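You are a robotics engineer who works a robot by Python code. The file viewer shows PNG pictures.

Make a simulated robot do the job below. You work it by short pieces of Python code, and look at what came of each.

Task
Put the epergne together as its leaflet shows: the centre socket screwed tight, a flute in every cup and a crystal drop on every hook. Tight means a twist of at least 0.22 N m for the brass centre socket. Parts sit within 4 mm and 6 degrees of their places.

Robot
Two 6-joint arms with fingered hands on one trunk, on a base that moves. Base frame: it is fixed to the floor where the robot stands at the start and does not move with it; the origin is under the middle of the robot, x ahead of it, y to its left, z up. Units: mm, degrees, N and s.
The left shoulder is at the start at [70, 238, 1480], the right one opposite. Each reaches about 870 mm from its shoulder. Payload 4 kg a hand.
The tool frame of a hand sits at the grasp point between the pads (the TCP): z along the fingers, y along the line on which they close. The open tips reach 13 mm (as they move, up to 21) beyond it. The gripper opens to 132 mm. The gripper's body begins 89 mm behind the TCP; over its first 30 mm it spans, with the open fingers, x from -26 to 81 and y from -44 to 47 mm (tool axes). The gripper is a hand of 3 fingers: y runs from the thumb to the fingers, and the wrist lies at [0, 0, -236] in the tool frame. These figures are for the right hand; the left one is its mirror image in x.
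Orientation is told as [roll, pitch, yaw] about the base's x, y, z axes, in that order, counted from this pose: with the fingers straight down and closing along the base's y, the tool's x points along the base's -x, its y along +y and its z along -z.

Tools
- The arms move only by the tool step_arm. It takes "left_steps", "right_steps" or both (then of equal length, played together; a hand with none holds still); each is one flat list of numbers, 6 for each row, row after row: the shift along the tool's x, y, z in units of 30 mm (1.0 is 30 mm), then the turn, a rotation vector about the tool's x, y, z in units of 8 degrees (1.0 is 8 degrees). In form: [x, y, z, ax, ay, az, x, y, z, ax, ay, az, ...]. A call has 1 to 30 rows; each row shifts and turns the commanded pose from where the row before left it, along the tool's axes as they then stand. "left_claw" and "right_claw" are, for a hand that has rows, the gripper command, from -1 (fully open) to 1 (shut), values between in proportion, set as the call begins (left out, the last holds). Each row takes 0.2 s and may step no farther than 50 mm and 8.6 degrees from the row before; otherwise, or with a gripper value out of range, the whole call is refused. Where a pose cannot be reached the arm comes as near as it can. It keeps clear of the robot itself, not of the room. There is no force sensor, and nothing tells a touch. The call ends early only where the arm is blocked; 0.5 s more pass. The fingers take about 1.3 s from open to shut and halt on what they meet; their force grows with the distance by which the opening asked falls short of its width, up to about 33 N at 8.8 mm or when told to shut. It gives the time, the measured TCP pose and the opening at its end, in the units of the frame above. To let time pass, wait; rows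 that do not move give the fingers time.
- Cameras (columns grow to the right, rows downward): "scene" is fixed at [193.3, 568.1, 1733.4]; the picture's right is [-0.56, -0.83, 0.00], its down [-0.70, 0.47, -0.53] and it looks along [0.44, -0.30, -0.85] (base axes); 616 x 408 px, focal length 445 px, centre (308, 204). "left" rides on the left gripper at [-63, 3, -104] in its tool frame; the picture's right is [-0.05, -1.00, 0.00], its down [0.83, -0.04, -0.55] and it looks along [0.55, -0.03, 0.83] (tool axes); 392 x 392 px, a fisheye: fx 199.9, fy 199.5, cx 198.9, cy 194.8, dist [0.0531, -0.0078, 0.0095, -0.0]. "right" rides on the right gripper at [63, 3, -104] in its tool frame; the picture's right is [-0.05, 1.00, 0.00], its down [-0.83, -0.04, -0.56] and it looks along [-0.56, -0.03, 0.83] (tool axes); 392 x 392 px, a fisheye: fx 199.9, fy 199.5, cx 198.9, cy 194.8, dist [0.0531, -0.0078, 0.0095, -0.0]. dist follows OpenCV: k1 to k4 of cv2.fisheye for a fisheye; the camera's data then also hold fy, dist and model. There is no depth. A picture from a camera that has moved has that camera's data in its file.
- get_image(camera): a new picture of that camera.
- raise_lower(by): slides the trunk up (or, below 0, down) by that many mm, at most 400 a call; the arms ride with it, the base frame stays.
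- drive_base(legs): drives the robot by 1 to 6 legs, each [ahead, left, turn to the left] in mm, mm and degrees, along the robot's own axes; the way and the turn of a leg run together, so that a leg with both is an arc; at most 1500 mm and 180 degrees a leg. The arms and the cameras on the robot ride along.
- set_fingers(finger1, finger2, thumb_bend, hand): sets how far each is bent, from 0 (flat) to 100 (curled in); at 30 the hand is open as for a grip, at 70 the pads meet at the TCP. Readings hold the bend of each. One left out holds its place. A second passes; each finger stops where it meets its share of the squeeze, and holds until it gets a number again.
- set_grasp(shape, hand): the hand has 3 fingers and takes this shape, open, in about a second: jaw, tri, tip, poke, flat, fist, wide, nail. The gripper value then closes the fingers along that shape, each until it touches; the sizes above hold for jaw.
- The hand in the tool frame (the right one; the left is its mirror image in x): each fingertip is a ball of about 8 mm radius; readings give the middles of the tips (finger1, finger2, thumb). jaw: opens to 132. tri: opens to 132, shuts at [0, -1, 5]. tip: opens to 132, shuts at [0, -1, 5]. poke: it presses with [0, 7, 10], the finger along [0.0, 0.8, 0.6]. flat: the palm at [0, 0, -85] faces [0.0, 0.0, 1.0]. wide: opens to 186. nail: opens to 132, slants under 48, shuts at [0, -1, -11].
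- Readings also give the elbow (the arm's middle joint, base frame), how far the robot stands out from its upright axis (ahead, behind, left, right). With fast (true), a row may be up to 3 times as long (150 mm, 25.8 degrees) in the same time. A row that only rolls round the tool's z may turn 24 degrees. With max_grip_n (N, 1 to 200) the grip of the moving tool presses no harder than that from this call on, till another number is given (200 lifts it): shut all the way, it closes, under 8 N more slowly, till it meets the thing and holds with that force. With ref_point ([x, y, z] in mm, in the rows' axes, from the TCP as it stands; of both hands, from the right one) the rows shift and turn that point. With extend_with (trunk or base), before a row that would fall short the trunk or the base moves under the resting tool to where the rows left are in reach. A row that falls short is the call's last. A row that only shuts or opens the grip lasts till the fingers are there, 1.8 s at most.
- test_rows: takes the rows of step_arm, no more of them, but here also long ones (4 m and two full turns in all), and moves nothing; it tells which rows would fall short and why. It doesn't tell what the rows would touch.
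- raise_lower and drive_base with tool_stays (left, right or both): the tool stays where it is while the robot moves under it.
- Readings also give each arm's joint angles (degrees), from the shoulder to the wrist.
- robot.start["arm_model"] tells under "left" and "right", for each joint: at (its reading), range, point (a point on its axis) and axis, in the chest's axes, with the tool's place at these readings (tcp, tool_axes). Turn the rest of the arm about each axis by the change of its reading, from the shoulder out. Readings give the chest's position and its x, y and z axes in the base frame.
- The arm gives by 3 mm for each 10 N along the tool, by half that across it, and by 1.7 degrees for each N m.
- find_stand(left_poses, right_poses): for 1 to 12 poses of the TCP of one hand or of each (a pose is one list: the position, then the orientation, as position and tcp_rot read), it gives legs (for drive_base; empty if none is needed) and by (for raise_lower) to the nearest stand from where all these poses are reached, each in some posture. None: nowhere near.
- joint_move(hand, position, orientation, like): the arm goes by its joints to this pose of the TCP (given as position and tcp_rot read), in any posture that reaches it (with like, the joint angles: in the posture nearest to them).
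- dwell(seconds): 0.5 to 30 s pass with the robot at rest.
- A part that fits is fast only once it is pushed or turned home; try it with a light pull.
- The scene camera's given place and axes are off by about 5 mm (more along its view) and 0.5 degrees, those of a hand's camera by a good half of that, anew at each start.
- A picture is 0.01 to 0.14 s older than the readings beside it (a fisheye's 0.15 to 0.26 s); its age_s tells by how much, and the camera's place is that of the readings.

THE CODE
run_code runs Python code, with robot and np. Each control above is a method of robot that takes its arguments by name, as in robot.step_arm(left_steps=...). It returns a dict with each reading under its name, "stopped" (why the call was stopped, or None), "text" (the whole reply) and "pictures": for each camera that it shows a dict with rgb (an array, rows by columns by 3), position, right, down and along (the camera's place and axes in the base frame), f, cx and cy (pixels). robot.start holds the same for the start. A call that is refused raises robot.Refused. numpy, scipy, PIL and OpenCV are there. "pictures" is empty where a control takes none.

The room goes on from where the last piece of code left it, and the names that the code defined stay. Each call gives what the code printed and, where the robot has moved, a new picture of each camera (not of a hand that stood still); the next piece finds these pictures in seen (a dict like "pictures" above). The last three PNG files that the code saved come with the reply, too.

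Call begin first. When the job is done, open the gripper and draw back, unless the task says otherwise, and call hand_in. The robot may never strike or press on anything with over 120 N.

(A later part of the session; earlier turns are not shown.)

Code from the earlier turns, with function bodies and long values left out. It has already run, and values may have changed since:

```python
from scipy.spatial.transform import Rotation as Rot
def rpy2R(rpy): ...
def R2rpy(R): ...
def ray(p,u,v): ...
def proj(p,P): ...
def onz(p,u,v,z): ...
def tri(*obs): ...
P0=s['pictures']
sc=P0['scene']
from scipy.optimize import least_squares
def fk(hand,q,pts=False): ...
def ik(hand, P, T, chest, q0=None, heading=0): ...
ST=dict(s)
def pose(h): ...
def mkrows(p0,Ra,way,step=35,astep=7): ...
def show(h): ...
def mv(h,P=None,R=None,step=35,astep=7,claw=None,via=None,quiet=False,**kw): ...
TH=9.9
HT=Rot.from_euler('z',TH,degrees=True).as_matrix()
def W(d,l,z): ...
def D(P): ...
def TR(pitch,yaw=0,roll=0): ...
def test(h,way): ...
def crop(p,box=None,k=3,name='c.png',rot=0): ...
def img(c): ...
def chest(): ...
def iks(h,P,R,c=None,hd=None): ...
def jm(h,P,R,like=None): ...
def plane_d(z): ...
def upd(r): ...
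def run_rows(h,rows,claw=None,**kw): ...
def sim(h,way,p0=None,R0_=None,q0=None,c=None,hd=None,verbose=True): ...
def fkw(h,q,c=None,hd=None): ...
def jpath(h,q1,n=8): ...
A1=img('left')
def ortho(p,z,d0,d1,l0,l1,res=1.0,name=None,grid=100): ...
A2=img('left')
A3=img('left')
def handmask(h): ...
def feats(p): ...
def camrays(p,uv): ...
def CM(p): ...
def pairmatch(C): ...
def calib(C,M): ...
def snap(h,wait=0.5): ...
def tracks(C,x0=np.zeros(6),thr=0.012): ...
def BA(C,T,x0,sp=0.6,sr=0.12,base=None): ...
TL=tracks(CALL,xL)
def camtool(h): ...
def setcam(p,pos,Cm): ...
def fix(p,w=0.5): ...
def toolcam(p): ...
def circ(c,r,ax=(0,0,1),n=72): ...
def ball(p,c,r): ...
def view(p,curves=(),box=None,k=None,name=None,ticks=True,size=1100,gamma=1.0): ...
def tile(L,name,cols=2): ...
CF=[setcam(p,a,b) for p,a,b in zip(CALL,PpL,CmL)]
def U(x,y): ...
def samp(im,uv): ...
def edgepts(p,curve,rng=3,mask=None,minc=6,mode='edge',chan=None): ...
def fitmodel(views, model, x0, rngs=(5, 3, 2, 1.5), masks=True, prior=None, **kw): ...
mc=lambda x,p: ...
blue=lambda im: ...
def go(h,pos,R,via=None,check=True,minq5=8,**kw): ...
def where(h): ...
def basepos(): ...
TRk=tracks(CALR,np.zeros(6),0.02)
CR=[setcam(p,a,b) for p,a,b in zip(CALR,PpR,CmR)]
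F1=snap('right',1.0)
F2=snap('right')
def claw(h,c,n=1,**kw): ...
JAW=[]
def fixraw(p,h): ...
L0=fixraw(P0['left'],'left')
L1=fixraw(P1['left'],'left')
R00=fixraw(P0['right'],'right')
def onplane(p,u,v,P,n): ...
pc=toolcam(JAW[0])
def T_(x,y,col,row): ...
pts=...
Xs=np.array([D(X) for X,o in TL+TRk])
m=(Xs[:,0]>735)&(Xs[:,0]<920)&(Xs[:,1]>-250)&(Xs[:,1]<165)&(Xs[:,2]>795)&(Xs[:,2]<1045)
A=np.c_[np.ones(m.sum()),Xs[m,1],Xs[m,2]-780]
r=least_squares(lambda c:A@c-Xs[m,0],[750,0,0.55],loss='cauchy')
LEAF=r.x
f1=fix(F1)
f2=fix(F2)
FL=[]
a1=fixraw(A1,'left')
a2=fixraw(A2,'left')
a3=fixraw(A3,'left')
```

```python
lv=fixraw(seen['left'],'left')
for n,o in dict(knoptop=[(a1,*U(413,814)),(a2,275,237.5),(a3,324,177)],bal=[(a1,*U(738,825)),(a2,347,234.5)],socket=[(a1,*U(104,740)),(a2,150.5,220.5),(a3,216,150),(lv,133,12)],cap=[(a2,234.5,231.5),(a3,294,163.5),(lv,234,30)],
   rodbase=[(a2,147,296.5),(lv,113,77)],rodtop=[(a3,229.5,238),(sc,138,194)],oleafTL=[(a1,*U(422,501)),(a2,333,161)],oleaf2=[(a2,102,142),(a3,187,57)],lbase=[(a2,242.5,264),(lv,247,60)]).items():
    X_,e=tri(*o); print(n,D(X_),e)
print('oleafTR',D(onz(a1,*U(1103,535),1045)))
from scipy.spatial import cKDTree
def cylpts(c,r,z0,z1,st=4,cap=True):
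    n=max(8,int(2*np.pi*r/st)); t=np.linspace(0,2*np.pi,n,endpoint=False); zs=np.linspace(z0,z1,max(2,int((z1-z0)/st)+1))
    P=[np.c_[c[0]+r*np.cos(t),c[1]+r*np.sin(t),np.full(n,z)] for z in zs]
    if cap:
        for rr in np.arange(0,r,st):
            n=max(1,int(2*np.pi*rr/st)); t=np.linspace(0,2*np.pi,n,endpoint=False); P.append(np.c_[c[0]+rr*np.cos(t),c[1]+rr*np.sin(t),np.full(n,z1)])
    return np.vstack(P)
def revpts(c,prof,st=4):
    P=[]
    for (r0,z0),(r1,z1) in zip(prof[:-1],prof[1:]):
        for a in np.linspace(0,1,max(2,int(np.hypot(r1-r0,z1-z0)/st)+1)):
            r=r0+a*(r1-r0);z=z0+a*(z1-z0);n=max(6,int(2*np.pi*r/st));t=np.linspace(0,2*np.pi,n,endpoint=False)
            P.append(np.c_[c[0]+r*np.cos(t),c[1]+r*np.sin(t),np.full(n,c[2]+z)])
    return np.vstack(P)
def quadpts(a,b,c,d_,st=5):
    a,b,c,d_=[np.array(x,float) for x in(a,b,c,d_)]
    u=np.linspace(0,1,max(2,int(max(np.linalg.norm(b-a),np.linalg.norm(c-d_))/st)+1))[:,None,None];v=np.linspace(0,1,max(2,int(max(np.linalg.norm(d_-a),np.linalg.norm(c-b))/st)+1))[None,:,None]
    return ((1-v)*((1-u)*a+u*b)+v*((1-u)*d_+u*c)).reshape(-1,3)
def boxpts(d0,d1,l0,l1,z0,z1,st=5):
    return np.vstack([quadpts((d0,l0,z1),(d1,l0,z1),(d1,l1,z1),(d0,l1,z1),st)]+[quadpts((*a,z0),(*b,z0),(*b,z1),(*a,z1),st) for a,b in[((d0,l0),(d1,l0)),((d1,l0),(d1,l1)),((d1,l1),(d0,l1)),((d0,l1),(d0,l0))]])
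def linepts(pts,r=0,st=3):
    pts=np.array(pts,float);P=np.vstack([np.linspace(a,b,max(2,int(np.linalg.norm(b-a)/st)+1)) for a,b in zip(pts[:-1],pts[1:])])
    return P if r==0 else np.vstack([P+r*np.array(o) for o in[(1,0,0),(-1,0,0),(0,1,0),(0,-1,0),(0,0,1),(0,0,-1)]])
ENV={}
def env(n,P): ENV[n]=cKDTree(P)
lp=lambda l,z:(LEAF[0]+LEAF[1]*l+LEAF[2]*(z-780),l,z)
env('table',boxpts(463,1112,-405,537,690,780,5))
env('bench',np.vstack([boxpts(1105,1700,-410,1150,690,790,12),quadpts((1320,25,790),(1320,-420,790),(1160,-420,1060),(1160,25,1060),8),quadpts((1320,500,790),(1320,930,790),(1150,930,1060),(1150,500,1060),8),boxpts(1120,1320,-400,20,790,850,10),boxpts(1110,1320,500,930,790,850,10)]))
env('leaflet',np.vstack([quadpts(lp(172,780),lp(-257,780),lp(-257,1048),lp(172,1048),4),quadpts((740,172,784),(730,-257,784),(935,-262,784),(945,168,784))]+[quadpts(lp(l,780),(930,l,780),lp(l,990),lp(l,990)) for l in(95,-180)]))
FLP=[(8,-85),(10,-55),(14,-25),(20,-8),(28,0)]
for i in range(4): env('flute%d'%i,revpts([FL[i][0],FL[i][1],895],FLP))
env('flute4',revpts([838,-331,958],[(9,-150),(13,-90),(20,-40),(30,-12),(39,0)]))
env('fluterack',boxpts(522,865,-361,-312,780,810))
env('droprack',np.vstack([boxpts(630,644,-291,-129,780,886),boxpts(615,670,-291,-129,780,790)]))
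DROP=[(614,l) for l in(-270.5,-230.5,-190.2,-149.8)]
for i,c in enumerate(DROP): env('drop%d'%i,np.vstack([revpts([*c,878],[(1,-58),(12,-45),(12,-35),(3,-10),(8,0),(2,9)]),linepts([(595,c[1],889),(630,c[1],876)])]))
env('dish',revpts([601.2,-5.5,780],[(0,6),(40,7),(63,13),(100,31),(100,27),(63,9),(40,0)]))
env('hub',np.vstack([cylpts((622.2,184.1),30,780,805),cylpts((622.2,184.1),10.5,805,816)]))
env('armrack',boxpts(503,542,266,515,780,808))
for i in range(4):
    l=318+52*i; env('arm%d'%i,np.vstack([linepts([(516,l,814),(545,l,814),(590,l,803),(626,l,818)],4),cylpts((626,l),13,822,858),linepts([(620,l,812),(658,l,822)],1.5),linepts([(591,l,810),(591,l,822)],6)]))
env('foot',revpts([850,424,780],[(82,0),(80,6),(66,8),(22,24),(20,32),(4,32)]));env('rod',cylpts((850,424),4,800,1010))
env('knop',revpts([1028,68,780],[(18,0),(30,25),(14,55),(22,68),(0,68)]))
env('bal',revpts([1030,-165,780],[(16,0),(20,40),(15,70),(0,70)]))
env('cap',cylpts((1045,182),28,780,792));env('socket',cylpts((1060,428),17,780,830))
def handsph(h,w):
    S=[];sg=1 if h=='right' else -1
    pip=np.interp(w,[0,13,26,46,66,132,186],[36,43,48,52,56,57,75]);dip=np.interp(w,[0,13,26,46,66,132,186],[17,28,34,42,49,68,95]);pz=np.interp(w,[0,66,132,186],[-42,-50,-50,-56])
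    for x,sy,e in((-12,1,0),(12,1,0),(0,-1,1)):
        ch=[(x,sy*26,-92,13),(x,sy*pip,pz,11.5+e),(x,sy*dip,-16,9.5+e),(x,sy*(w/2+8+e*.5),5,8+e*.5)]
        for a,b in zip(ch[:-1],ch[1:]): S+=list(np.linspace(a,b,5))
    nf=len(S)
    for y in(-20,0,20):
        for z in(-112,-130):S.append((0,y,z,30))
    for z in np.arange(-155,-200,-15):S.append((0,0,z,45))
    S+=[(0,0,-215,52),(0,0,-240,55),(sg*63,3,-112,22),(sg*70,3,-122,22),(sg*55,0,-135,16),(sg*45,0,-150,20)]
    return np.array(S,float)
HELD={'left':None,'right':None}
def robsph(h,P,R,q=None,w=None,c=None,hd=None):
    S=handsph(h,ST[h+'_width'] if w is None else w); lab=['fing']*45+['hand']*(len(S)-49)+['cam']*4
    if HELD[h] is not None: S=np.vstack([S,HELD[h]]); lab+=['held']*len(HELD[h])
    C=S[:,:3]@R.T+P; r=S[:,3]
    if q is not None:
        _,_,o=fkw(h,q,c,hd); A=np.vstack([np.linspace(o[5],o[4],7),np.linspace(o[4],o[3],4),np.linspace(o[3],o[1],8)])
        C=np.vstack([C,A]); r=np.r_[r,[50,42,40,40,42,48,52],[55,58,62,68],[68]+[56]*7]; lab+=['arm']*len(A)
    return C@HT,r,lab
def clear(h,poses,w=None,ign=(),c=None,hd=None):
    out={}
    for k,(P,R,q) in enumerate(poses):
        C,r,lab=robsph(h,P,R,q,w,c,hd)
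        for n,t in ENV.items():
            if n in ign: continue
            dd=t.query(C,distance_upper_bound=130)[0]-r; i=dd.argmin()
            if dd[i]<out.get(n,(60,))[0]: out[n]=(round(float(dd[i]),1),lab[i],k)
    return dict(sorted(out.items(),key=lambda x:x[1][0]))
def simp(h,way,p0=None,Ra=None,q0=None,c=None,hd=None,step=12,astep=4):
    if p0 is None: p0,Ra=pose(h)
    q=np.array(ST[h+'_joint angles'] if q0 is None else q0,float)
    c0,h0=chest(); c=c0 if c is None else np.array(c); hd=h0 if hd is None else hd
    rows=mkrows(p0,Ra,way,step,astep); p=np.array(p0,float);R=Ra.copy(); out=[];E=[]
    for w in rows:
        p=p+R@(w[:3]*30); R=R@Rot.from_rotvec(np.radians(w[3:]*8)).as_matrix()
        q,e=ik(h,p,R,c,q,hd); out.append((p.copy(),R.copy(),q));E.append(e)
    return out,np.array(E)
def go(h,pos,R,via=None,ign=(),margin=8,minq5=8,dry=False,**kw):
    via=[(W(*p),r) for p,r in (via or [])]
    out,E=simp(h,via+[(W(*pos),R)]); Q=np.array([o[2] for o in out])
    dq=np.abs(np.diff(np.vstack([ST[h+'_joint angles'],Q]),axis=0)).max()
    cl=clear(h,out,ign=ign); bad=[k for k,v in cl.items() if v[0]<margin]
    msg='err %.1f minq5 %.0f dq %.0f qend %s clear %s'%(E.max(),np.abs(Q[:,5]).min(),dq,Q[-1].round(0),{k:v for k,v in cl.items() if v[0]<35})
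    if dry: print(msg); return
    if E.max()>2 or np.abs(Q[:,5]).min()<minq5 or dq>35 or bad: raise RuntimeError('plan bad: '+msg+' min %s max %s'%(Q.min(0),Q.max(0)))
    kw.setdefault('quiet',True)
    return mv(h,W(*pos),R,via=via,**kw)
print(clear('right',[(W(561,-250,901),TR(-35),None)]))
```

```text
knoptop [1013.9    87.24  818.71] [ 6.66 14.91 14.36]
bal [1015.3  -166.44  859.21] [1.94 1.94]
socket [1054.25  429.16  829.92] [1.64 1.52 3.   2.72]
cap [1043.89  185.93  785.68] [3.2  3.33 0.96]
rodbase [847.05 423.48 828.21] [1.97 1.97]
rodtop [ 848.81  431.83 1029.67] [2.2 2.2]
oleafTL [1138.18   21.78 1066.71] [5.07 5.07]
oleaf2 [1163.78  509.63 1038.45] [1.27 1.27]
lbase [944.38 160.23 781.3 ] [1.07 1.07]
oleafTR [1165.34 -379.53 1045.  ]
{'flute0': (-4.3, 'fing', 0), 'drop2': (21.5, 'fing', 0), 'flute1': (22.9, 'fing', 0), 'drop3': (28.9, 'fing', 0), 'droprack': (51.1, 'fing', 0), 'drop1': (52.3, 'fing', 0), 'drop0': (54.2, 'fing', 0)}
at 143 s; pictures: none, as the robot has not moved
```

```python
env('rod',cylpts((849,425),4,800,1030));env('foot',revpts([849,425,780],[(82,0),(80,8),(66,12),(22,36),(20,48),(4,48)]))
env('bal',revpts([1017,-166,780],[(16,0),(21,45),(15,80),(0,80)]));env('knop',revpts([1020,80,780],[(18,0),(30,25),(14,55),(22,70),(0,70)]));env('socket',cylpts((1054,429),17,780,831));env('cap',cylpts((1043,186),28,780,792))
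FLOOR=np.vstack([circ((150,440,0),100)[:,:2],linepts([(90,360,0),(-52,278,0),(-60,300,0),(40,420,0)])[:,:2],linepts([(487,-385,0),(487,520,0),(1110,520,0),(1110,1150,0)])[:,:2],linepts([(487,-385,0),(1110,-385,0),(1110,-405,0),(1700,-405,0)])[:,:2],circ((440,-1400,0),120)[:,:2],circ((1870,-1380,0),120)[:,:2]])
def baseclear(d,l,hd):
    a=np.radians(hd); q=(FLOOR-[d,l])@np.array([[np.cos(a),-np.sin(a)],[np.sin(a),np.cos(a)]])
    e=np.abs(q)-[235,212]; return (np.linalg.norm(np.maximum(e,0),axis=1)+np.minimum(e.max(1),0)).min()
def bstate():
    x,y,hd=ST['robot x, y, heading']; b=D([x,y,0]); return np.array([b[0],b[1],hd-TH])
def drive(d,l,hd=None,margin=15,dry=False,ign=(),turn_first=True,**kw):
    b=bstate(); hd=b[2] if hd is None else hd
    mid=np.array([b[0],b[1],hd]) if turn_first else np.array([d,l,b[2]]); end=np.array([d,l,hd])
    path=[]
    for a_,b_ in((b,mid),(mid,end)):
        n=int(max(np.linalg.norm((b_-a_)[:2])/25,abs(b_[2]-a_[2])/2))+2; path+=list(np.linspace(a_,b_,n))
    bc=min(baseclear(*p) for p in path); c0,h0=chest(); res={}
    for h in('left','right'):
        P,R=pose(h); q=np.array(ST[h+'_joint angles']); cl={}
        for p in path:
            Hh=Rot.from_euler('z',p[2]-b[2],degrees=True).as_matrix(); f=lambda X:Hh@(X-W(b[0],b[1],0))+W(p[0],p[1],0)
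            for k,v in clear(h,[(f(P),Hh@R,q)],c=f(c0),hd=p[2]+TH,ign=ign).items():
                if v[0]<cl.get(k,(99,))[0]: cl[k]=v
        res[h]=cl
    bad=bc<8 or any(v[0]<margin for cl in res.values() for v in cl.values())
    if dry or bad:
        print('base clear %.0f'%bc,res)
        if bad and not dry: raise RuntimeError('drive bad')
        return
    legs=[]
    for a_,b_ in((b,mid),(mid,end)):
        if abs(b_[2]-a_[2])>0.3: legs.append([0.,0.,float(b_[2]-a_[2])])
        elif np.linalg.norm((b_-a_)[:2])>2:
            a=np.radians(a_[2]); v=np.array([[np.cos(a),np.sin(a)],[-np.sin(a),np.cos(a)]])@(b_-a_)[:2]; legs.append([float(v[0]),float(v[1]),0.])
    if legs:
        r=upd(robot.drive_base(legs=legs,**kw))
        if r['short']: print(r['text'])
    basepos()
def trunk(z,margin=15,ign=(),**kw):
    c0,h0=chest(); dz=z-c0[2]
    if 'tool_stays' not in kw or kw['tool_stays']!='both':
      for h in('left','right'):
        if kw.get('tool_stays')==h: continue
        P,R=pose(h); q=np.array(ST[h+'_joint angles'])
        for t in np.linspace(0.1,1,int(abs(dz)/15)+2):
            cl=clear(h,[(P+[0,0,dz*t],R,q)],c=c0+[0,0,dz*t],hd=h0,ign=ign)
            if any(v[0]<margin for v in cl.values()): raise RuntimeError('trunk bad %s %s'%(h,cl))
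    while abs(dz)>3:
        st=float(np.clip(dz,-400,400)); upd(robot.raise_lower(by=st,**kw)); dz-=st
    basepos()
go('left',(620,300,1080),TR(-60))
drive(215,75,0)
where('left');where('right')
for pos,R in[((800,400,1075),TR(-75,10)),((790,330,1000),TR(-60,45)),((780,440,990),TR(-70,-10))]: go('left',pos,R,dry=True)
```

```text
STOPPED: stopped in leg 1: the robot was blocked; the commanded pose is now the measured one
!! stopped in leg 1: the robot was blocked; the commanded pose is now the measured one
clock: 150.9
left_position: [606.4, 506.7, 1078.3]
left_tcp_rot: [-0.5, -59.9, 10.3]
left_width: 131.6
left_shape: jaw
left_bend: [30.0, 30.0, 29.0]
left_fingertips: [[-12.8, 74.1, 5.0], [12.5, 73.6, 4.7], [-0.4, -75.6, 4.3]]
left_joint angles: [-29.1, 31.6, 0.0, 123.3, 1.2, -34.0, 120.7]
left_elbow: [85.6, 491.2, 1221.7]
right_position: [674.5, -59.3, 1029.2]
right_tcp_rot: [-0.3, 0.3, 9.9]
right_width: 131.8
right_shape: jaw
right_bend: [30.0, 30.0, 29.0]
right_fingertips: [[12.8, 73.3, 4.9], [-11.9, 74.3, 5.7], [-0.2, -74.4, 3.9]]
right_joint angles: [7.8, 0.9, 0.0, 106.4, 0.8, -114.3, -89.7]
right_elbow: [376.2, -115.7, 1163.0]
trunk travel left (down, up): [-923.0, 17.0]
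robot x, y, heading: [191.5, 98.0, 10.0]
stands out: [499.0, 254.0, 481.0, 327.0]
chest position: [197.3, 102.2, 1476.3]
chest axes: [[0.9846, 0.1746, -0.0025], [-0.1746, 0.9846, -0.0018], [0.0022, 0.0022, 1.0]]
stopped in leg 1: the robot was blocked; the commanded pose is now the measured one
base d 205 l 64 heading 0.1 chest z 1476
left dlz [ 684.5  394.9 1078.3] rpy [ -0.5 -59.9   0.4] w 131.6 q [-29.1, 31.6, 0.0, 123.3, 1.2, -34.0, 120.7]
right dlz [ 654.3 -174.4 1029.2] rpy [-0.3  0.3  0. ] w 131.8 q [7.8, 0.9, 0.0, 106.4, 0.8, -114.3, -89.7]
err 0.0 minq5 20 dq 5 qend [ -9.  11.   0. 100. -25. -20. 127.] clear {}
err 0.0 minq5 36 dq 7 qend [  5. -17.   0.  80. -72. -52. 161.] clear {}
err 0.0 minq5 12 dq 17 qend [ -8.  26.   0.  80. 100. -14.  12.] clear {}
at 151 s; pictures: scene, right, left
```

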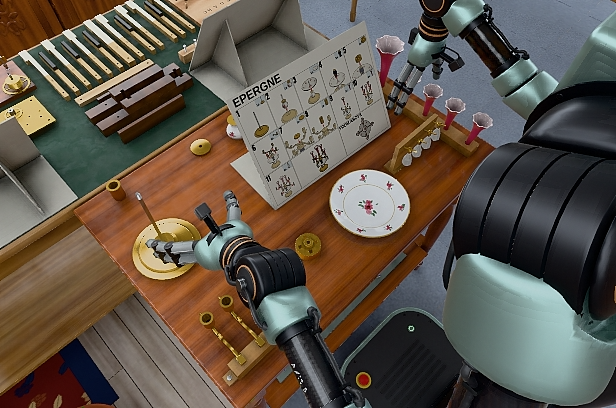

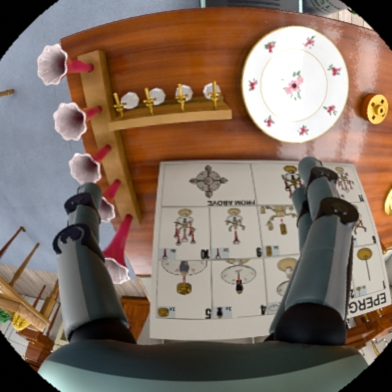

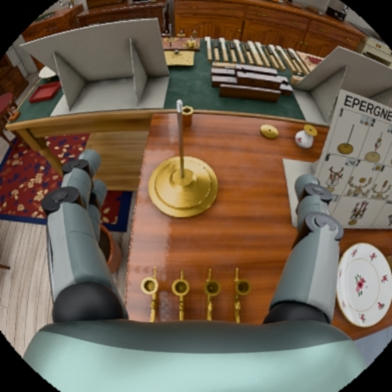

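```python
go('left',(600,340,1020),TR(-10))
B1=fix(snap('left'))
b=bstate()
def foot_(b,z,hx=235,hy=212):
    a=np.radians(b[2]);M=np.array([[np.cos(a),-np.sin(a)],[np.sin(a),np.cos(a)]])
    return linepts([W(*(M@np.array(c)+b[:2]),z) for c in[(hx,hy),(hx,-hy),(-hx,-hy),(-hx,hy),(hx,hy)]],st=20)
view(B1,[foot_(b,100),W(206.7,434,486.8),W(-52,280.6,83.7),W(381.6,535,627.6)],(110,150,310,330),size=1300,name='a.png');
```

```text
at 154 s; pictures: scene, left, a.png
```

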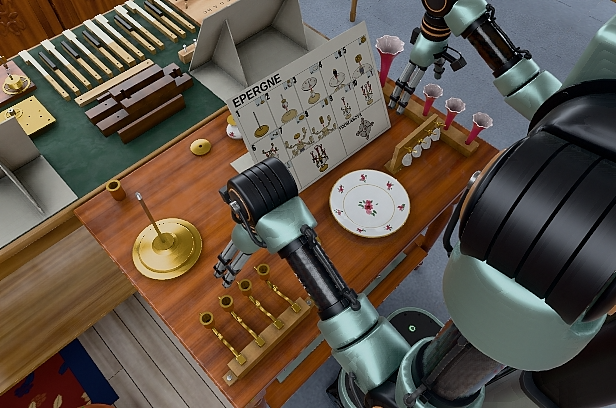

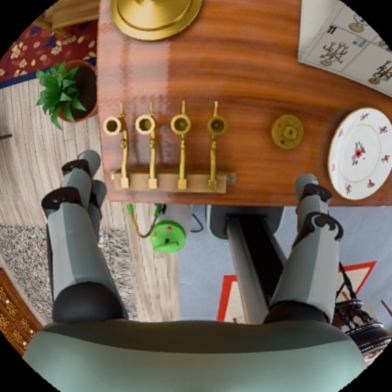

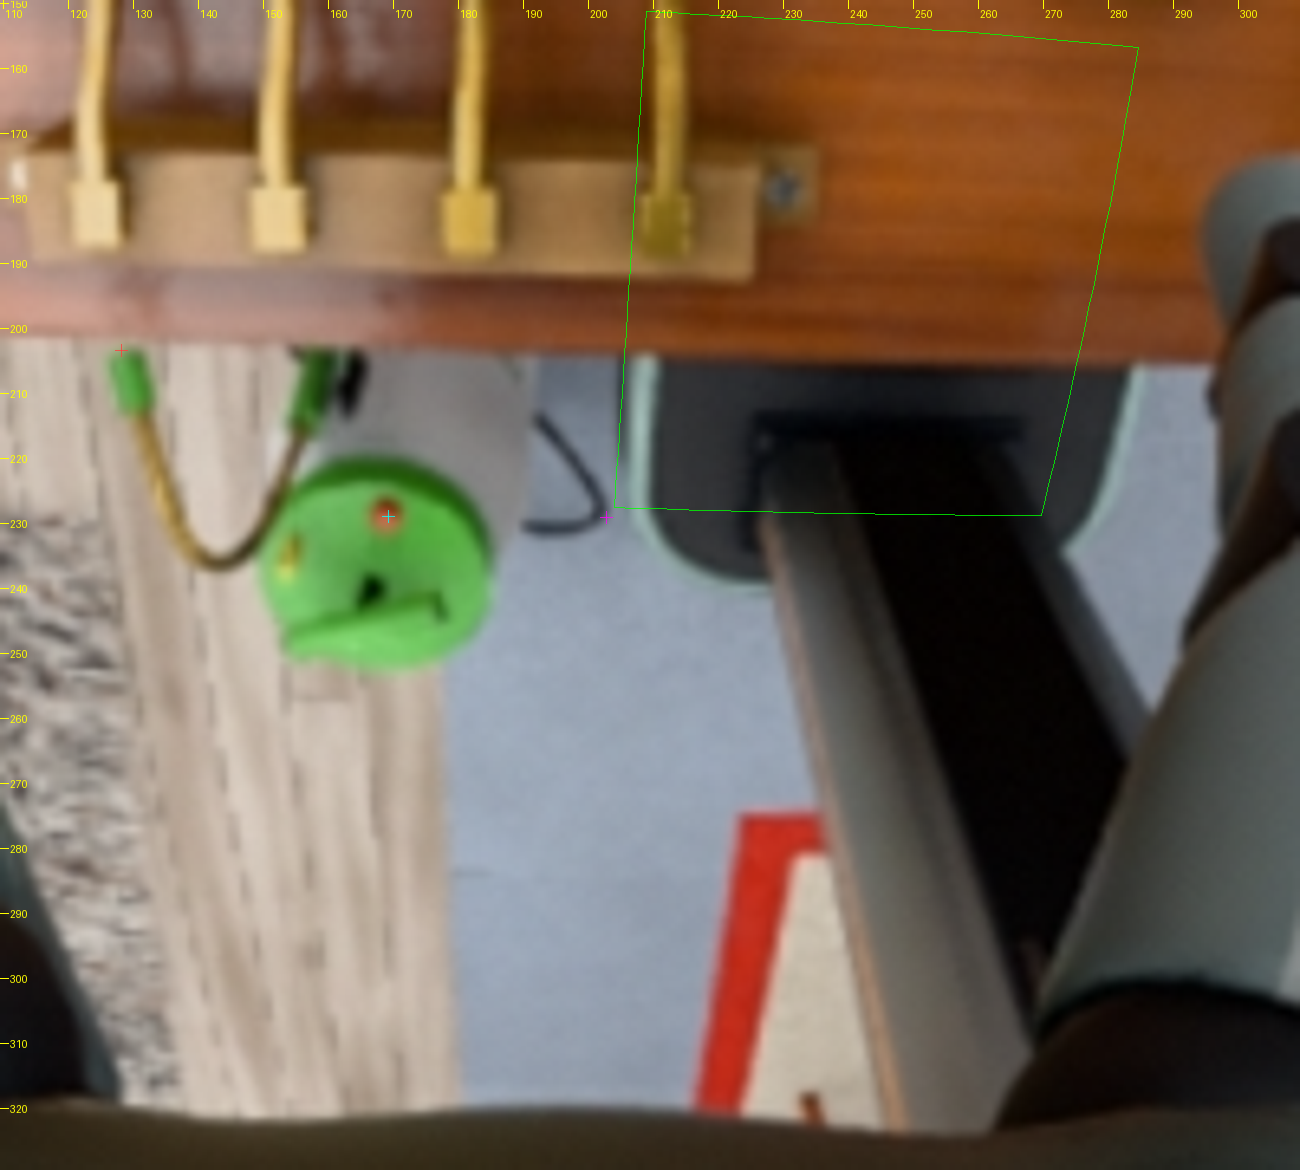

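```python
FLOOR=np.vstack([FLOOR,linepts([(100,335,0),(-40,262,0),(-75,270,0)])[:,:2]])
RV=[]
go('left',(700,380,1060),TR(-55,10))
for pos,R in[((815,410,1075),TR(-68,12)),((800,400,960),TR(-55,20)),((790,420,880),TR(-45,0))]:
    try: go('left',pos,R)
    except RuntimeError as e: print(e); continue
    RV.append(fix(snap('left'))); where('left')
tile([view(p,[],None,size=780) for p in RV],'a.png')
```

```text
left dlz [ 813.4  410.1 1073.4] rpy [ -0.2 -67.9  12. ] w 131.6 q [-4.8, 12.4, 0.0, 100.5, -13.6, -30.6, 118.2]
left dlz [799.7 398.6 962.3] rpy [  0.1 -55.1  19.9] w 131.6 q [-0.4, 4.6, 0.0, 84.8, -24.4, -34.3, 125.9]
left dlz [790.9 421.3 878.4] rpy [ -0.1 -44.9   0.3] w 131.6 q [4.9, 14.5, 0.0, 66.6, 24.5, -27.7, 77.6]
at 162 s; pictures: scene, left, a.png
```

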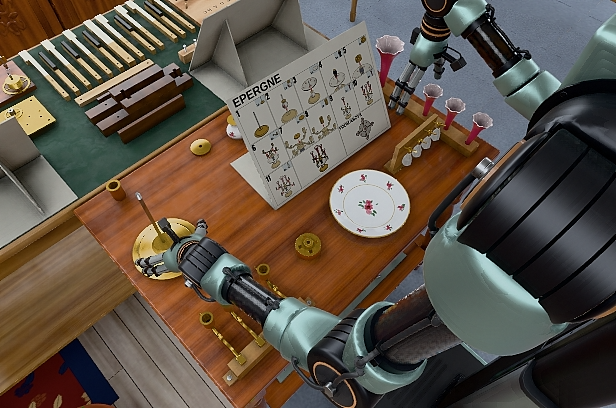

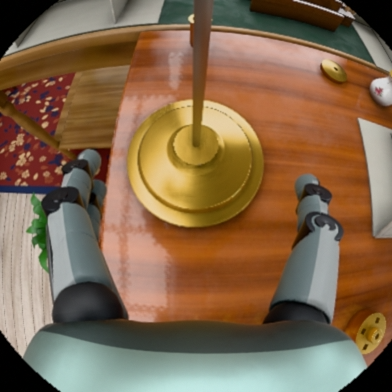

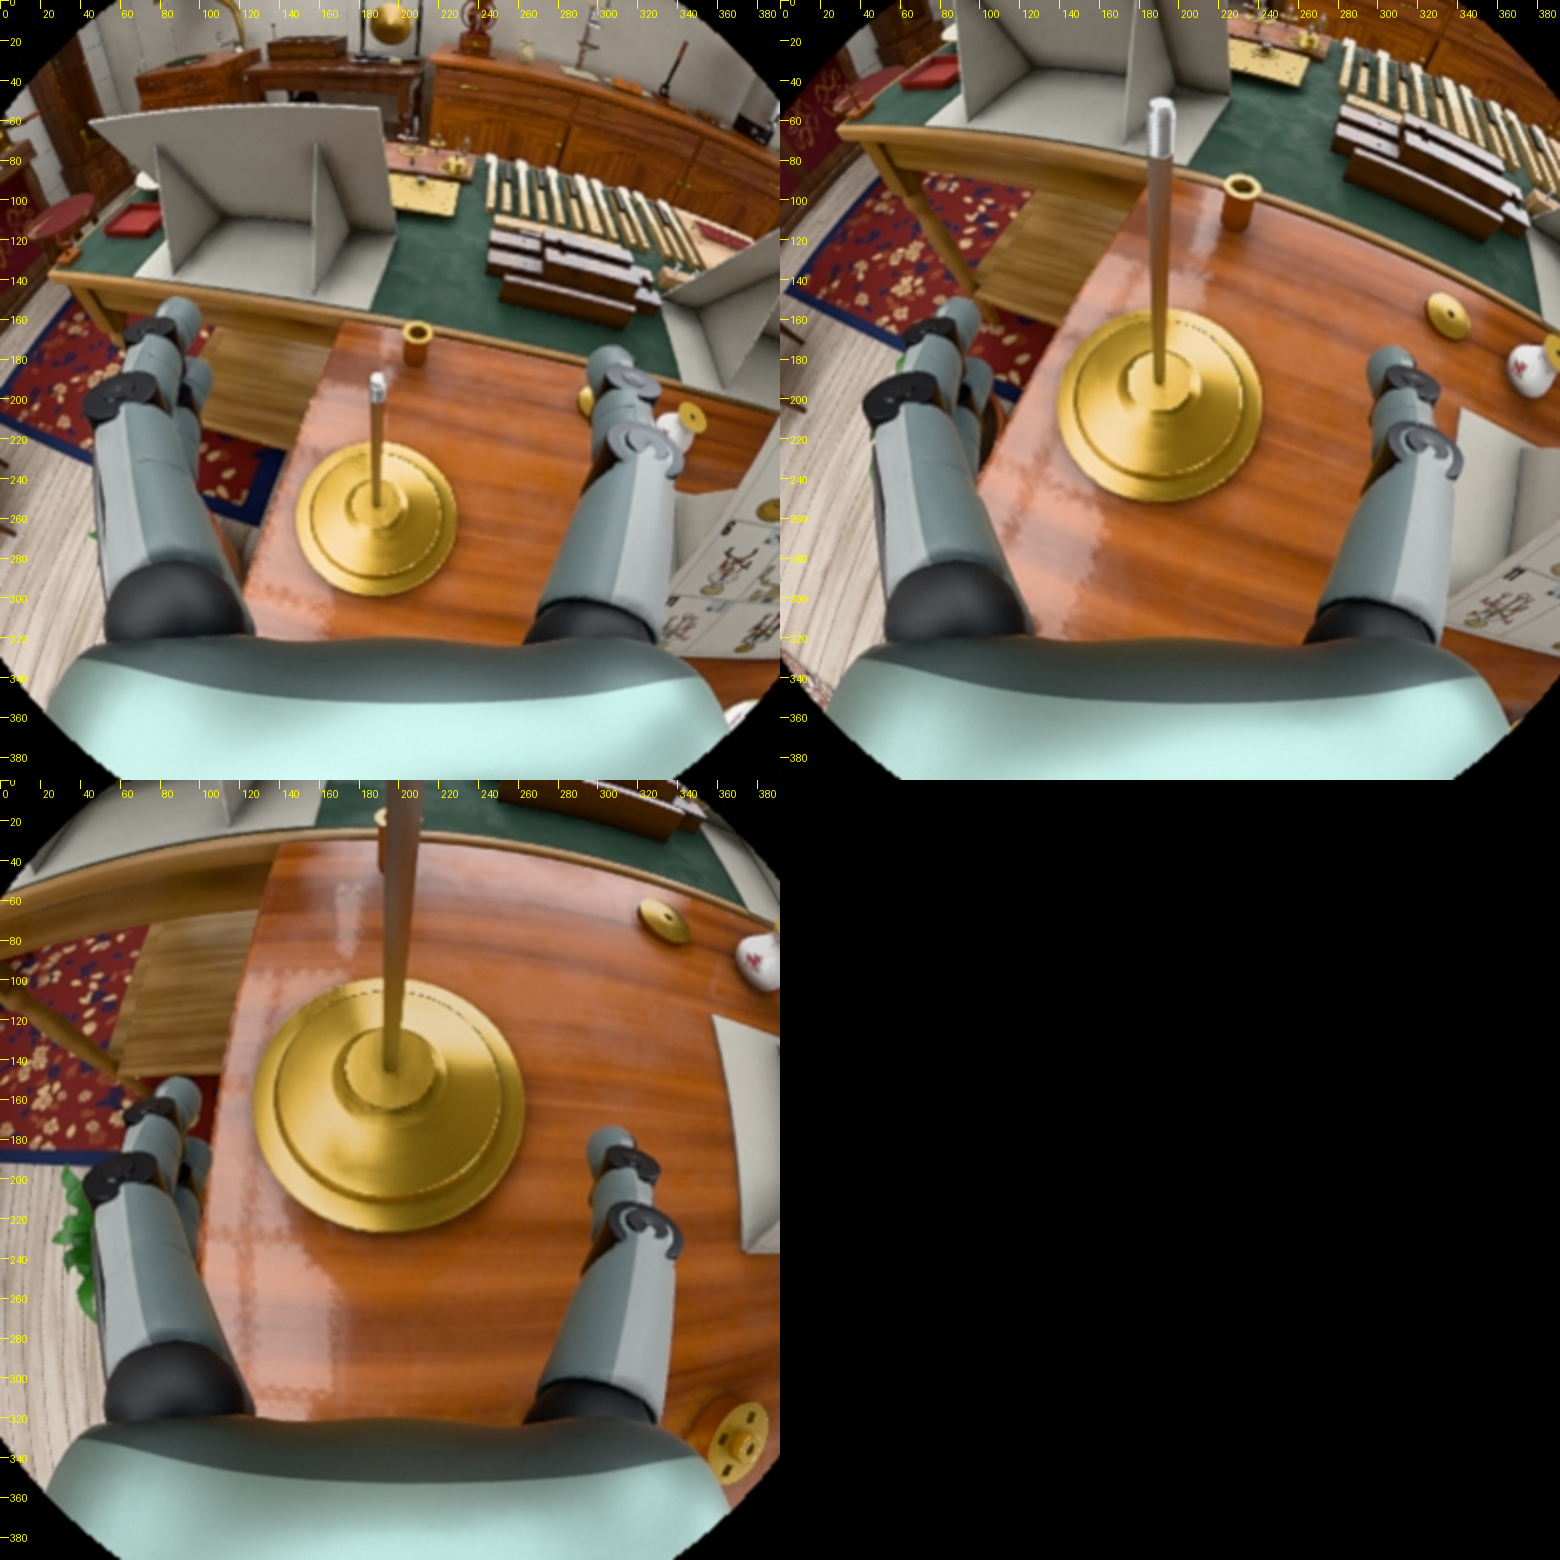

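```python
go('left',(760,430,980),TR(-50,0))
for pos,R in[((810,470,975),TR(-55,-45)),((790,440,1000),TR(-55,0)),((825,385,980),TR(-55,42))]:
    try: go('left',pos,R)
    except RuntimeError as e: print(e); continue
    RV.append(fix(snap('left'))); where('left')
def sil(p,c0,c1,r0,r1=None,n=25):
    # silhouette lines of a cone/cylinder between world points c0,c1
    r1=r0 if r1 is None else r1; c0=np.array(c0,float);c1=np.array(c1,float)
    t=np.linspace(0,1,n)[:,None]; C=c0+(c1-c0)*t; r=r0+(r1-r0)*t; ax=(c1-c0)/np.linalg.norm(c1-c0)
    v=p['position']-C; v=v-(v@ax)[:,None]*ax; dist=np.linalg.norm(v,axis=1,keepdims=True); v/=dist; s_=np.cross(ax,v)
    k=r/dist
    return [C+r*(k*v+np.sqrt(1-k*k)*s_),C+r*(k*v-np.sqrt(1-k*k)*s_)]
mrod=lambda x,p:sil(p,W(x[0],x[1],880),W(x[0],x[1],1020),x[2])
X_,e=tri((RV[1],190.5,50),(RV[0],189,189)); print(D(X_),e)
xr=fitmodel(RV,mrod,[849,425,4],rngs=(4,3,2))
xf=fitmodel(RV,mc,[849,425,785,80],rngs=(6,4,2),chan=lambda im:im[...,1]-0.6*im[...,0])
xb=fitmodel(RV,mc,[849,425,820,20],rngs=(4,3,2))
tile([view(p,mrod(xr,p)+mc(xf,p)+mc(xb,p)+[circ(W(xr[0],xr[1],1030),4)],None,size=780) for p in RV[2:]],'a.png')
tile([view(p,mrod(xr,p)+[circ(W(xr[0],xr[1],z),4) for z in(1010,1030)],(*proj(p,W(849,425,1020)),30),size=500) for p in [RV[0],RV[1]]+RV[3:]],'b.png',3)
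```

```text
left dlz [809.4 470.2 975.4] rpy [  0.5 -55.3 -45.5] w 131.6 q [23.5, 31.7, 0.0, 40.9, 90.8, -62.9, -6.0]
left dlz [ 789.9  441.2 1000.6] rpy [ -0.1 -54.6   0.4] w 131.6 q [-4.8, 23.8, 0.0, 91.9, 22.5, -32.1, 91.6]
left dlz [827.5 383.2 980.1] rpy [ -0.3 -55.3  42.1] w 131.6 q [10.8, -6.4, 0.0, 74.6, -53.7, -50.1, 153.3]
[ 846.75  424.58 1017.71] [0.59 0.59]
fit [847.89 424.53   3.86] sd [0.08 0.06 0.05] n 263 med 0.36
fit [847.4  424.67 785.54  80.87] sd [0.16 0.1  0.44 0.13] n 461 med 0.25
fit [847.39 424.76 819.28  22.45] sd [0.18 0.09 0.42 0.08] n 481 med 0.43
at 170 s; pictures: scene, left, a.png, b.png
```

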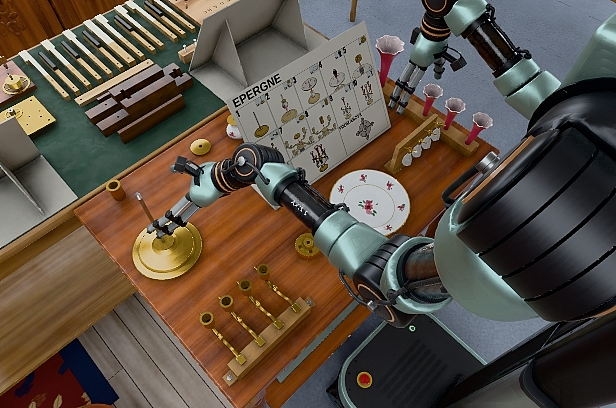

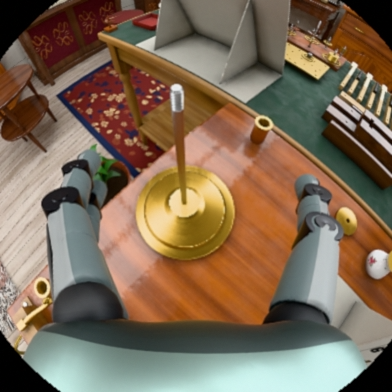

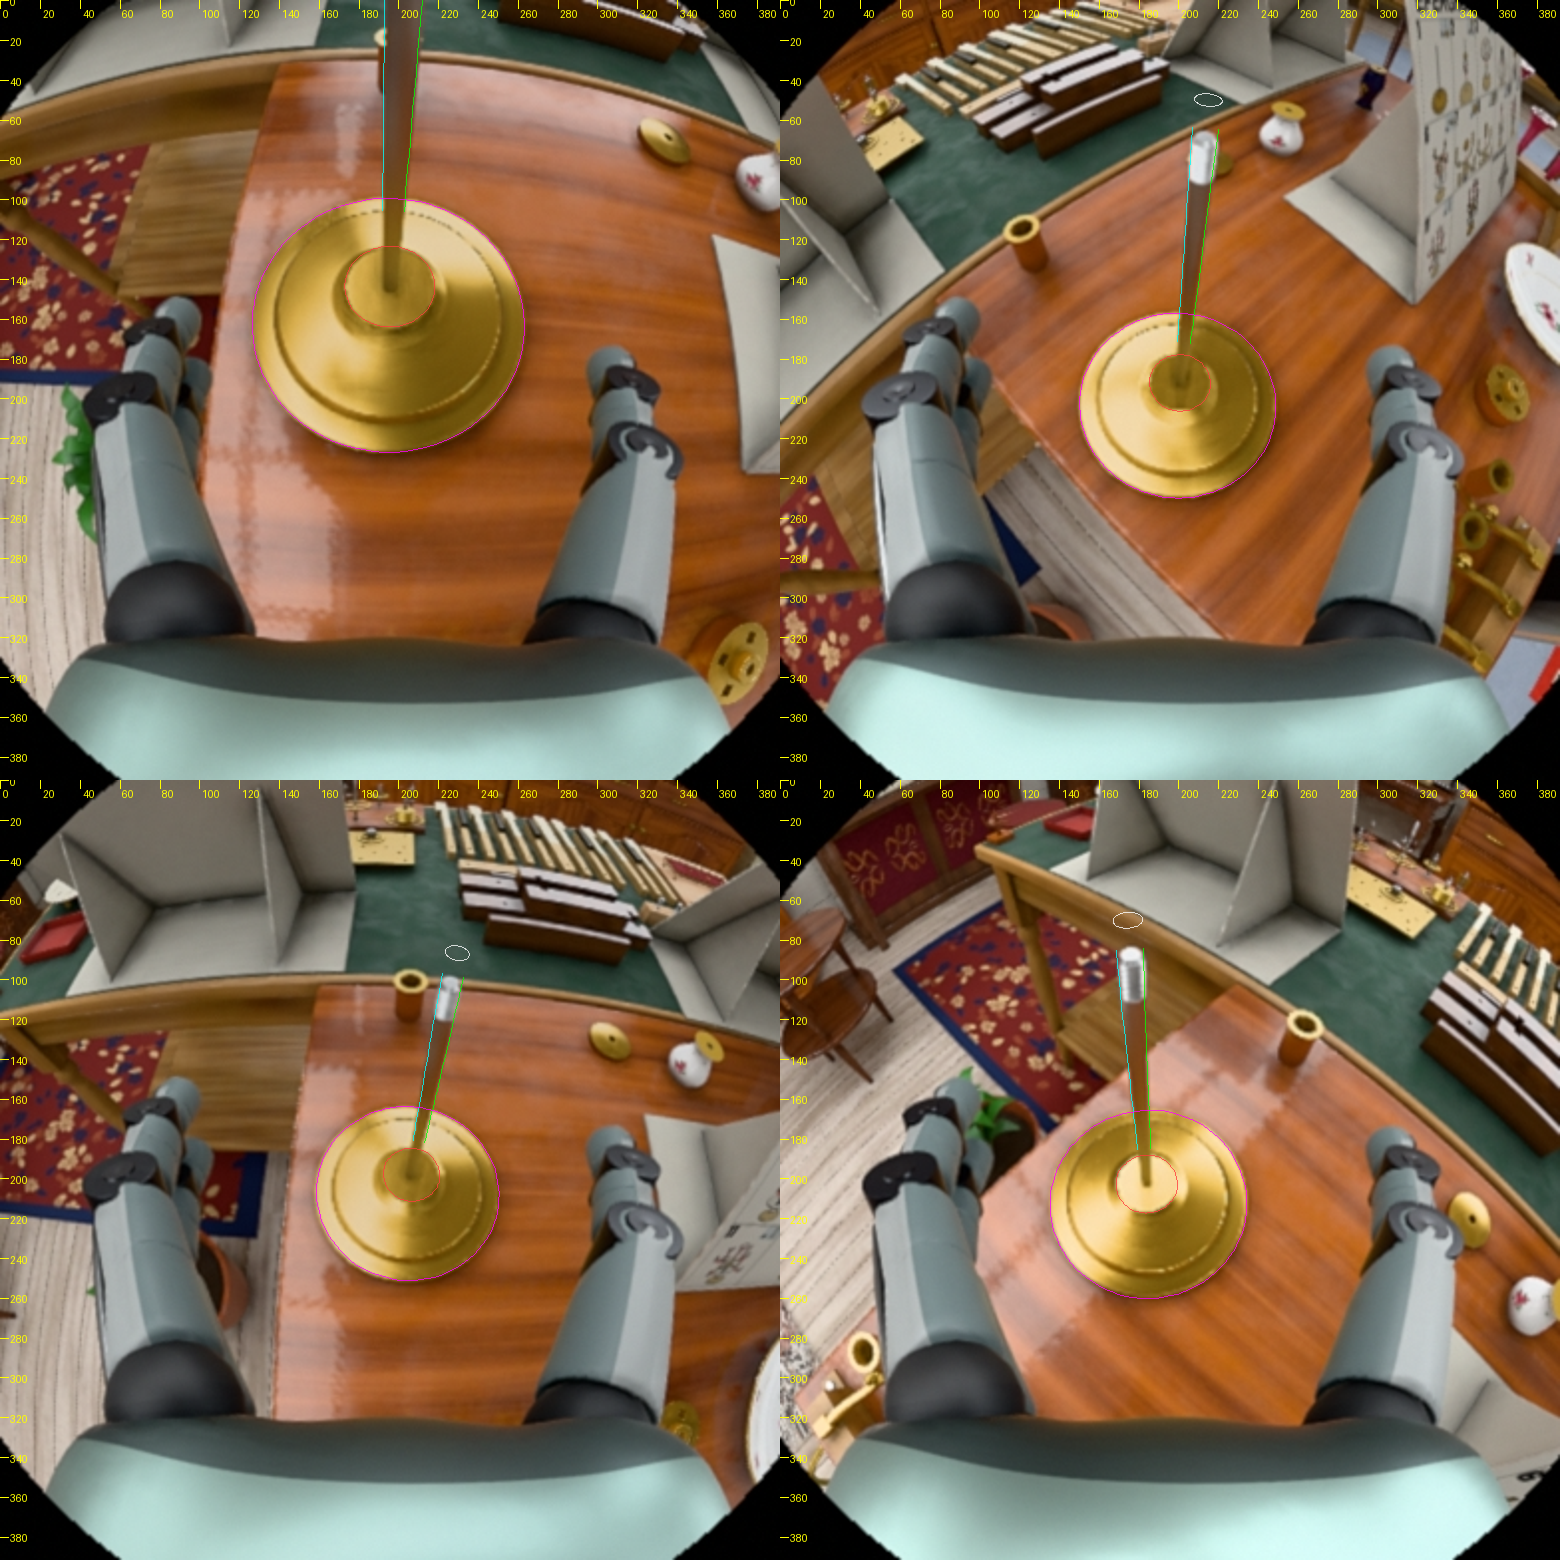

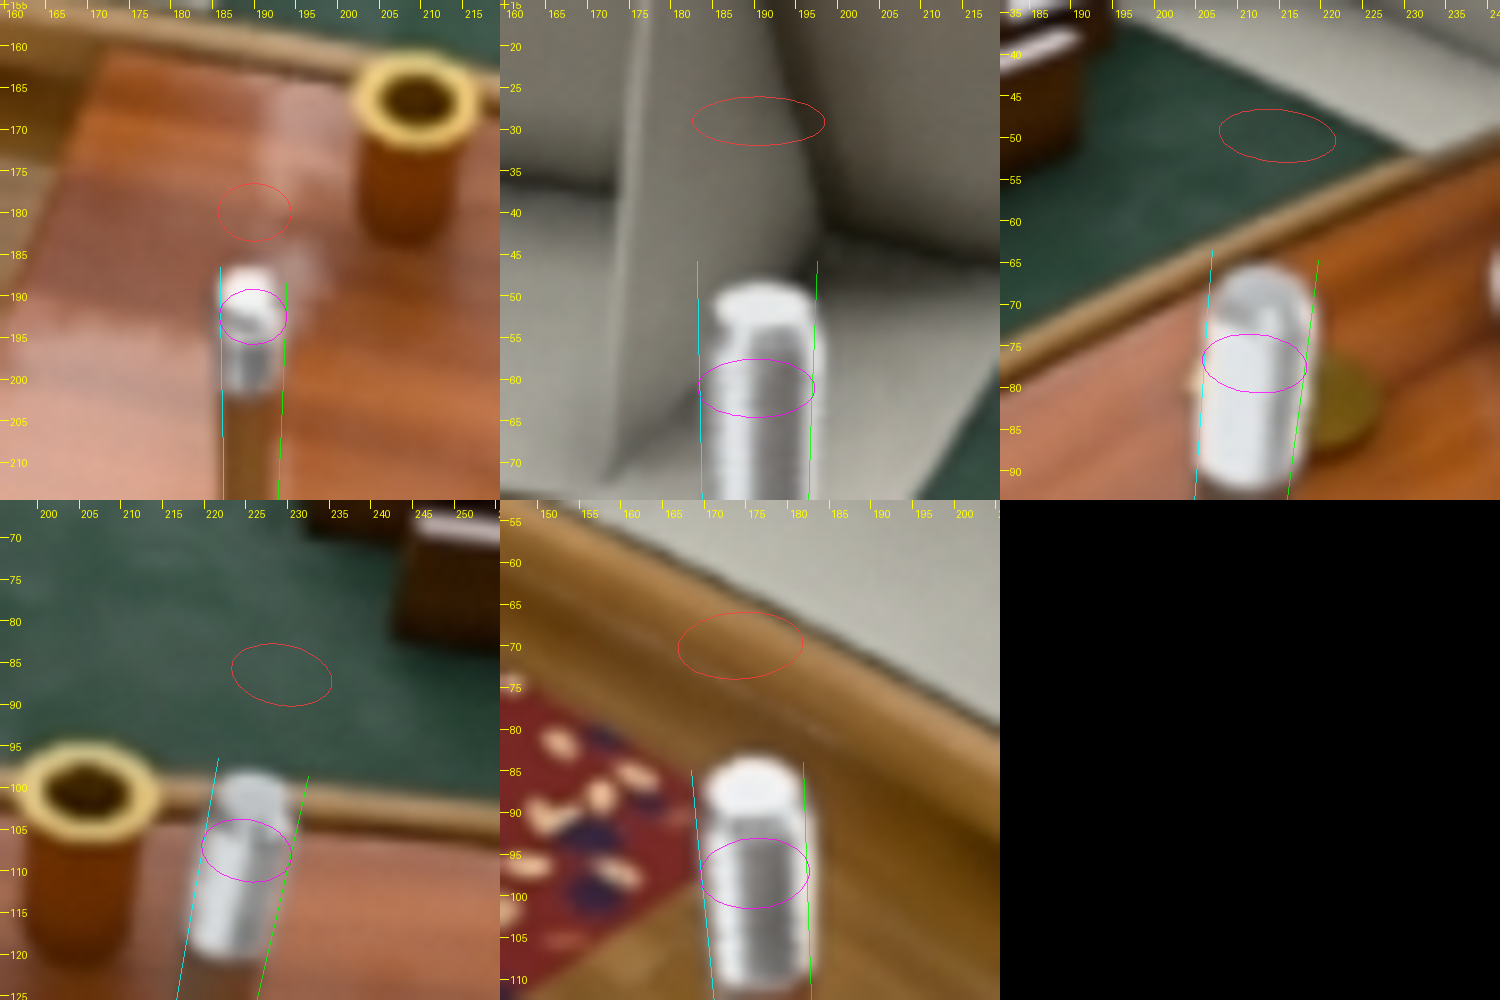

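```python
ROD=np.array([847.6,424.6]);RODTOP=1017.5
env('rod',cylpts(ROD,4,820,RODTOP));env('foot',revpts([*ROD,780],[(81,0),(81,6),(68,7),(66,13),(26,30),(22,40),(4,40)]))
def jcheck(h,q1,n=16,ign=()):
    q0=np.array(ST[h+'_joint angles']); out=[]
    for t in np.linspace(0,1,n+1):
        q=q0+(np.array(q1)-q0)*t; P,T,o=fkw(h,q); out.append((P,T,q))
    return clear(h,out,ign=ign)
def jgo(h,q1,margin=25,dry=False,ign=()):
    cl=jcheck(h,q1,ign=ign); P,T,o=fkw(h,q1); 
    if dry or any(v[0]<margin for v in cl.values()):
        print(D(P),cl)
        if dry: return
        raise RuntimeError('joint path bad')
    a=dict(hand=h,position=[float(x) for x in P],orientation=[float(x) for x in R2rpy(T)],like=[float(x) for x in q1])
    r=upd(robot.joint_move(**a)); where(h); return r
QPARK={'right':[5,8,0,138,0,-35,-90],'left':[5,8,0,138,0,-35,90]}
go('left',(740,360,1090),TR(-55,10))
jgo('right',QPARK['right'])
for yaw,pit,bz in[(-55,-60,1120),(-60,-62,1120),(-50,-62,1100)]:
    c=W(247,40,bz); qs=[q for q in iks('left',W(1020,80,808),TR(pit,yaw),c,TH) if q[5]<0]
    print(yaw,pit,qs,[clear('left',[(W(1020,80,808),TR(pit,yaw),q)],w=90,c=c,hd=TH) for q in qs])
```

```text
right dlz [ 774.4 -182.  1469.8] rpy [-154.9  -70.4  155.4] w 131.8 q [4.9, 9.4, 0.0, 138.8, -1.0, -35.8, -88.1]
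-55 -60 [array([ 52.46,  -2.88,   0.  ,  38.56,  51.76, -59.08,  21.91])] [{'table': (7.1, 'fing', 0), 'knop': (15.2, 'fing', 0), 'cap': (17.7, 'fing', 0), 'leaflet': (23.6, 'fing', 0), 'arm0': (32.4, 'arm', 0), 'bench': (35.2, 'fing', 0)}]
-60 -62 [array([ 59.24,  -1.51,   0.  ,  24.43,  60.31, -59.48,   9.85])] [{'table': (7.2, 'fing', 0), 'knop': (15.2, 'fing', 0), 'cap': (17.3, 'fing', 0), 'leaflet': (21.7, 'fing', 0), 'bench': (32.1, 'fing', 0), 'arm0': (54.0, 'arm', 0)}]
-50 -62 [array([ 47.15,  -3.92,   0.  ,  50.54,  47.32, -58.2 ,  30.78])] [{'table': (7.2, 'fing', 0), 'arm0': (7.6, 'arm', 0), 'knop': (15.3, 'fing', 0), 'cap': (15.4, 'fing', 0), 'leaflet': (22.3, 'fing', 0), 'armrack': (33.9, 'arm', 0), 'bench': (37.6, 'fing', 0), 'hub': (40.1, 'arm', 0), 'arm1': (52.0, 'arm', 0)}]
at 175 s; pictures: scene, right, left
```

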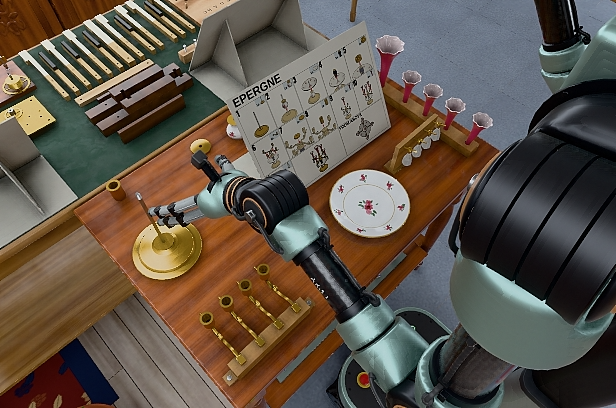

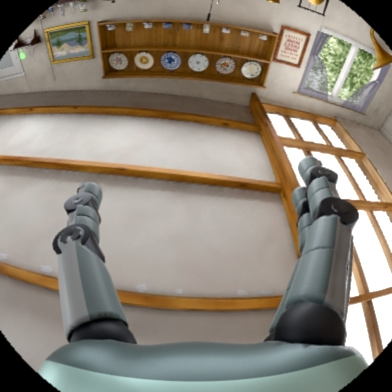

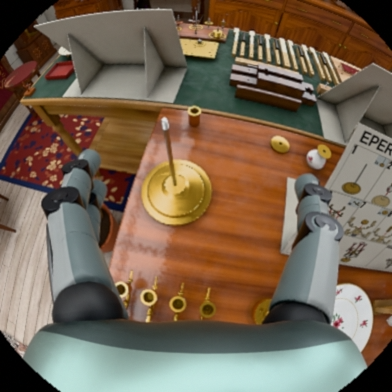

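```python
go('left',(760,330,1170),TR(-60,0))
drive(232,30,0)
trunk(1400,tool_stays='left')
go('left',(975,170,1160),TR(-60,-50),via=[((900,280,1170),TR(-60,-25))])
where('left')
trunk(1100)
where('left')
K1=fix(snap('left')); view(K1,[],None,size=1200,name='a.png');
```

```text
base clear -5 {'left': {}, 'right': {}}
Traceback (most recent call last):
  File "code42", line 3, in <module>
    drive(232,30,0)
    ~~~~~^^^^^^^^^^
  File "code37", line 27, in drive
    if bad and not dry: raise RuntimeError('drive bad')
                        ^^^^^^^^^^^^^^^^^^^^^^^^^^^^^^^
RuntimeError: drive bad
at 176 s; pictures: scene, left
```

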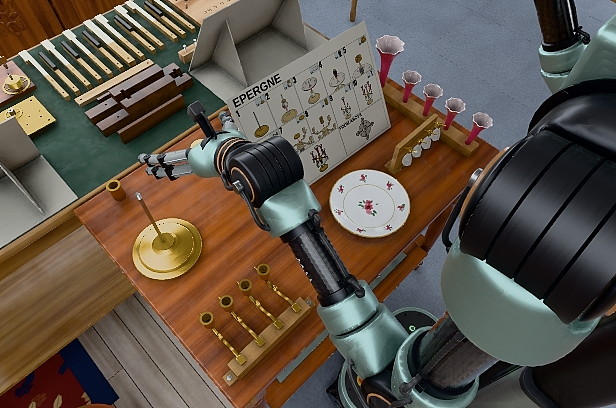

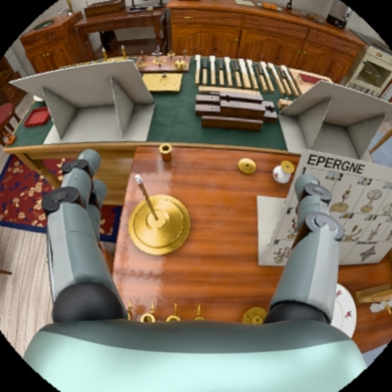

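```python
upd(robot.drive_base(legs=[[5,-34,0]])); basepos()
drive(232,30,0)
trunk(1400,tool_stays='left')
go('left',(975,170,1160),TR(-60,-50),via=[((900,280,1170),TR(-60,-25))])
where('left')
trunk(1100)
where('left')
K1=fix(snap('left')); view(K1,[],None,size=1200,name='a.png');
```

```text
base d 214 l 30 heading 0.2 chest z 1477
base d 230 l 31 heading 0.1 chest z 1477
base d 230 l 31 heading 0.1 chest z 1403
left dlz [ 976.7  165.9 1158.3] rpy [ -0.2 -59.8 -49.8] w 131.6 q [42.7, 6.7, 0.0, 69.1, 51.5, -72.4, 39.3]
Traceback (most recent call last):
  File "code43", line 7, in <module>
    trunk(1100)
    ~~~~~^^^^^^
  File "code37", line 46, in trunk
    if any(v[0]<margin for v in cl.values()): raise RuntimeError('trunk bad %s %s'%(h,cl))
                                              ^^^^^^^^^^^^^^^^^^^^^^^^^^^^^^^^^^^^^^^^^^^^
RuntimeError: trunk bad left {'leaflet': (9.1, 'fing', 0)}
at 183 s; pictures: scene, right, left
```

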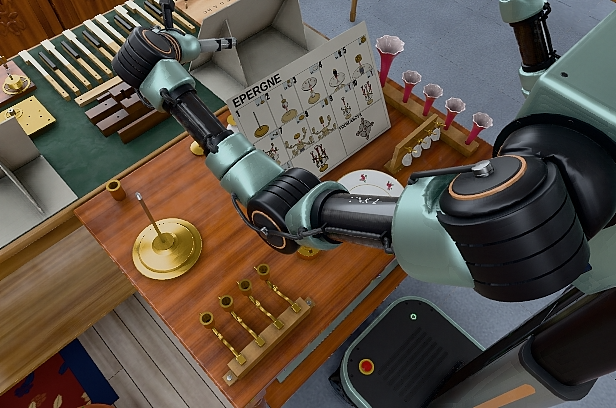

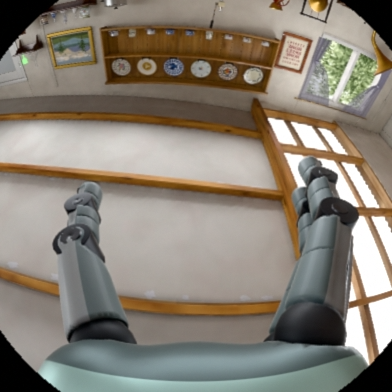

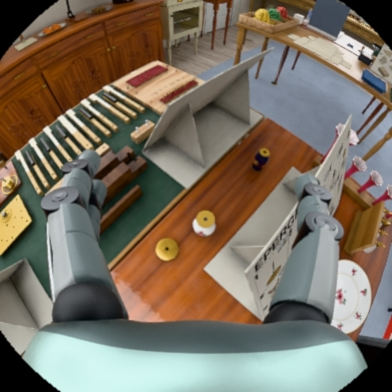

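```python
def wid(h,w,**kw): return claw(h,1-2*w/132.,**kw)
K0=fix(snap('left'))
wid('left',90)
go('left',(1010,165,1170),TR(-60,-52))
trunk(1100)
where('left')
K1=fix(snap('left')); view(K1,[],None,size=1200,name='a.png');
```

```text
Traceback (most recent call last):
  File "code44", line 6, in <module>
    trunk(1100)
    ~~~~~^^^^^^
  File "code37", line 46, in trunk
    if any(v[0]<margin for v in cl.values()): raise RuntimeError('trunk bad %s %s'%(h,cl))
                                              ^^^^^^^^^^^^^^^^^^^^^^^^^^^^^^^^^^^^^^^^^^^^
RuntimeError: trunk bad left {'arm0': (8.9, 'arm', 0), 'arm1': (26.7, 'arm', 0), 'rod': (41.3, 'hand', 0), 'knop': (43.1, 'fing', 0), 'cap': (55.1, 'fing', 0), 'armrack': (55.3, 'arm', 0)}
at 188 s; pictures: scene, left
```

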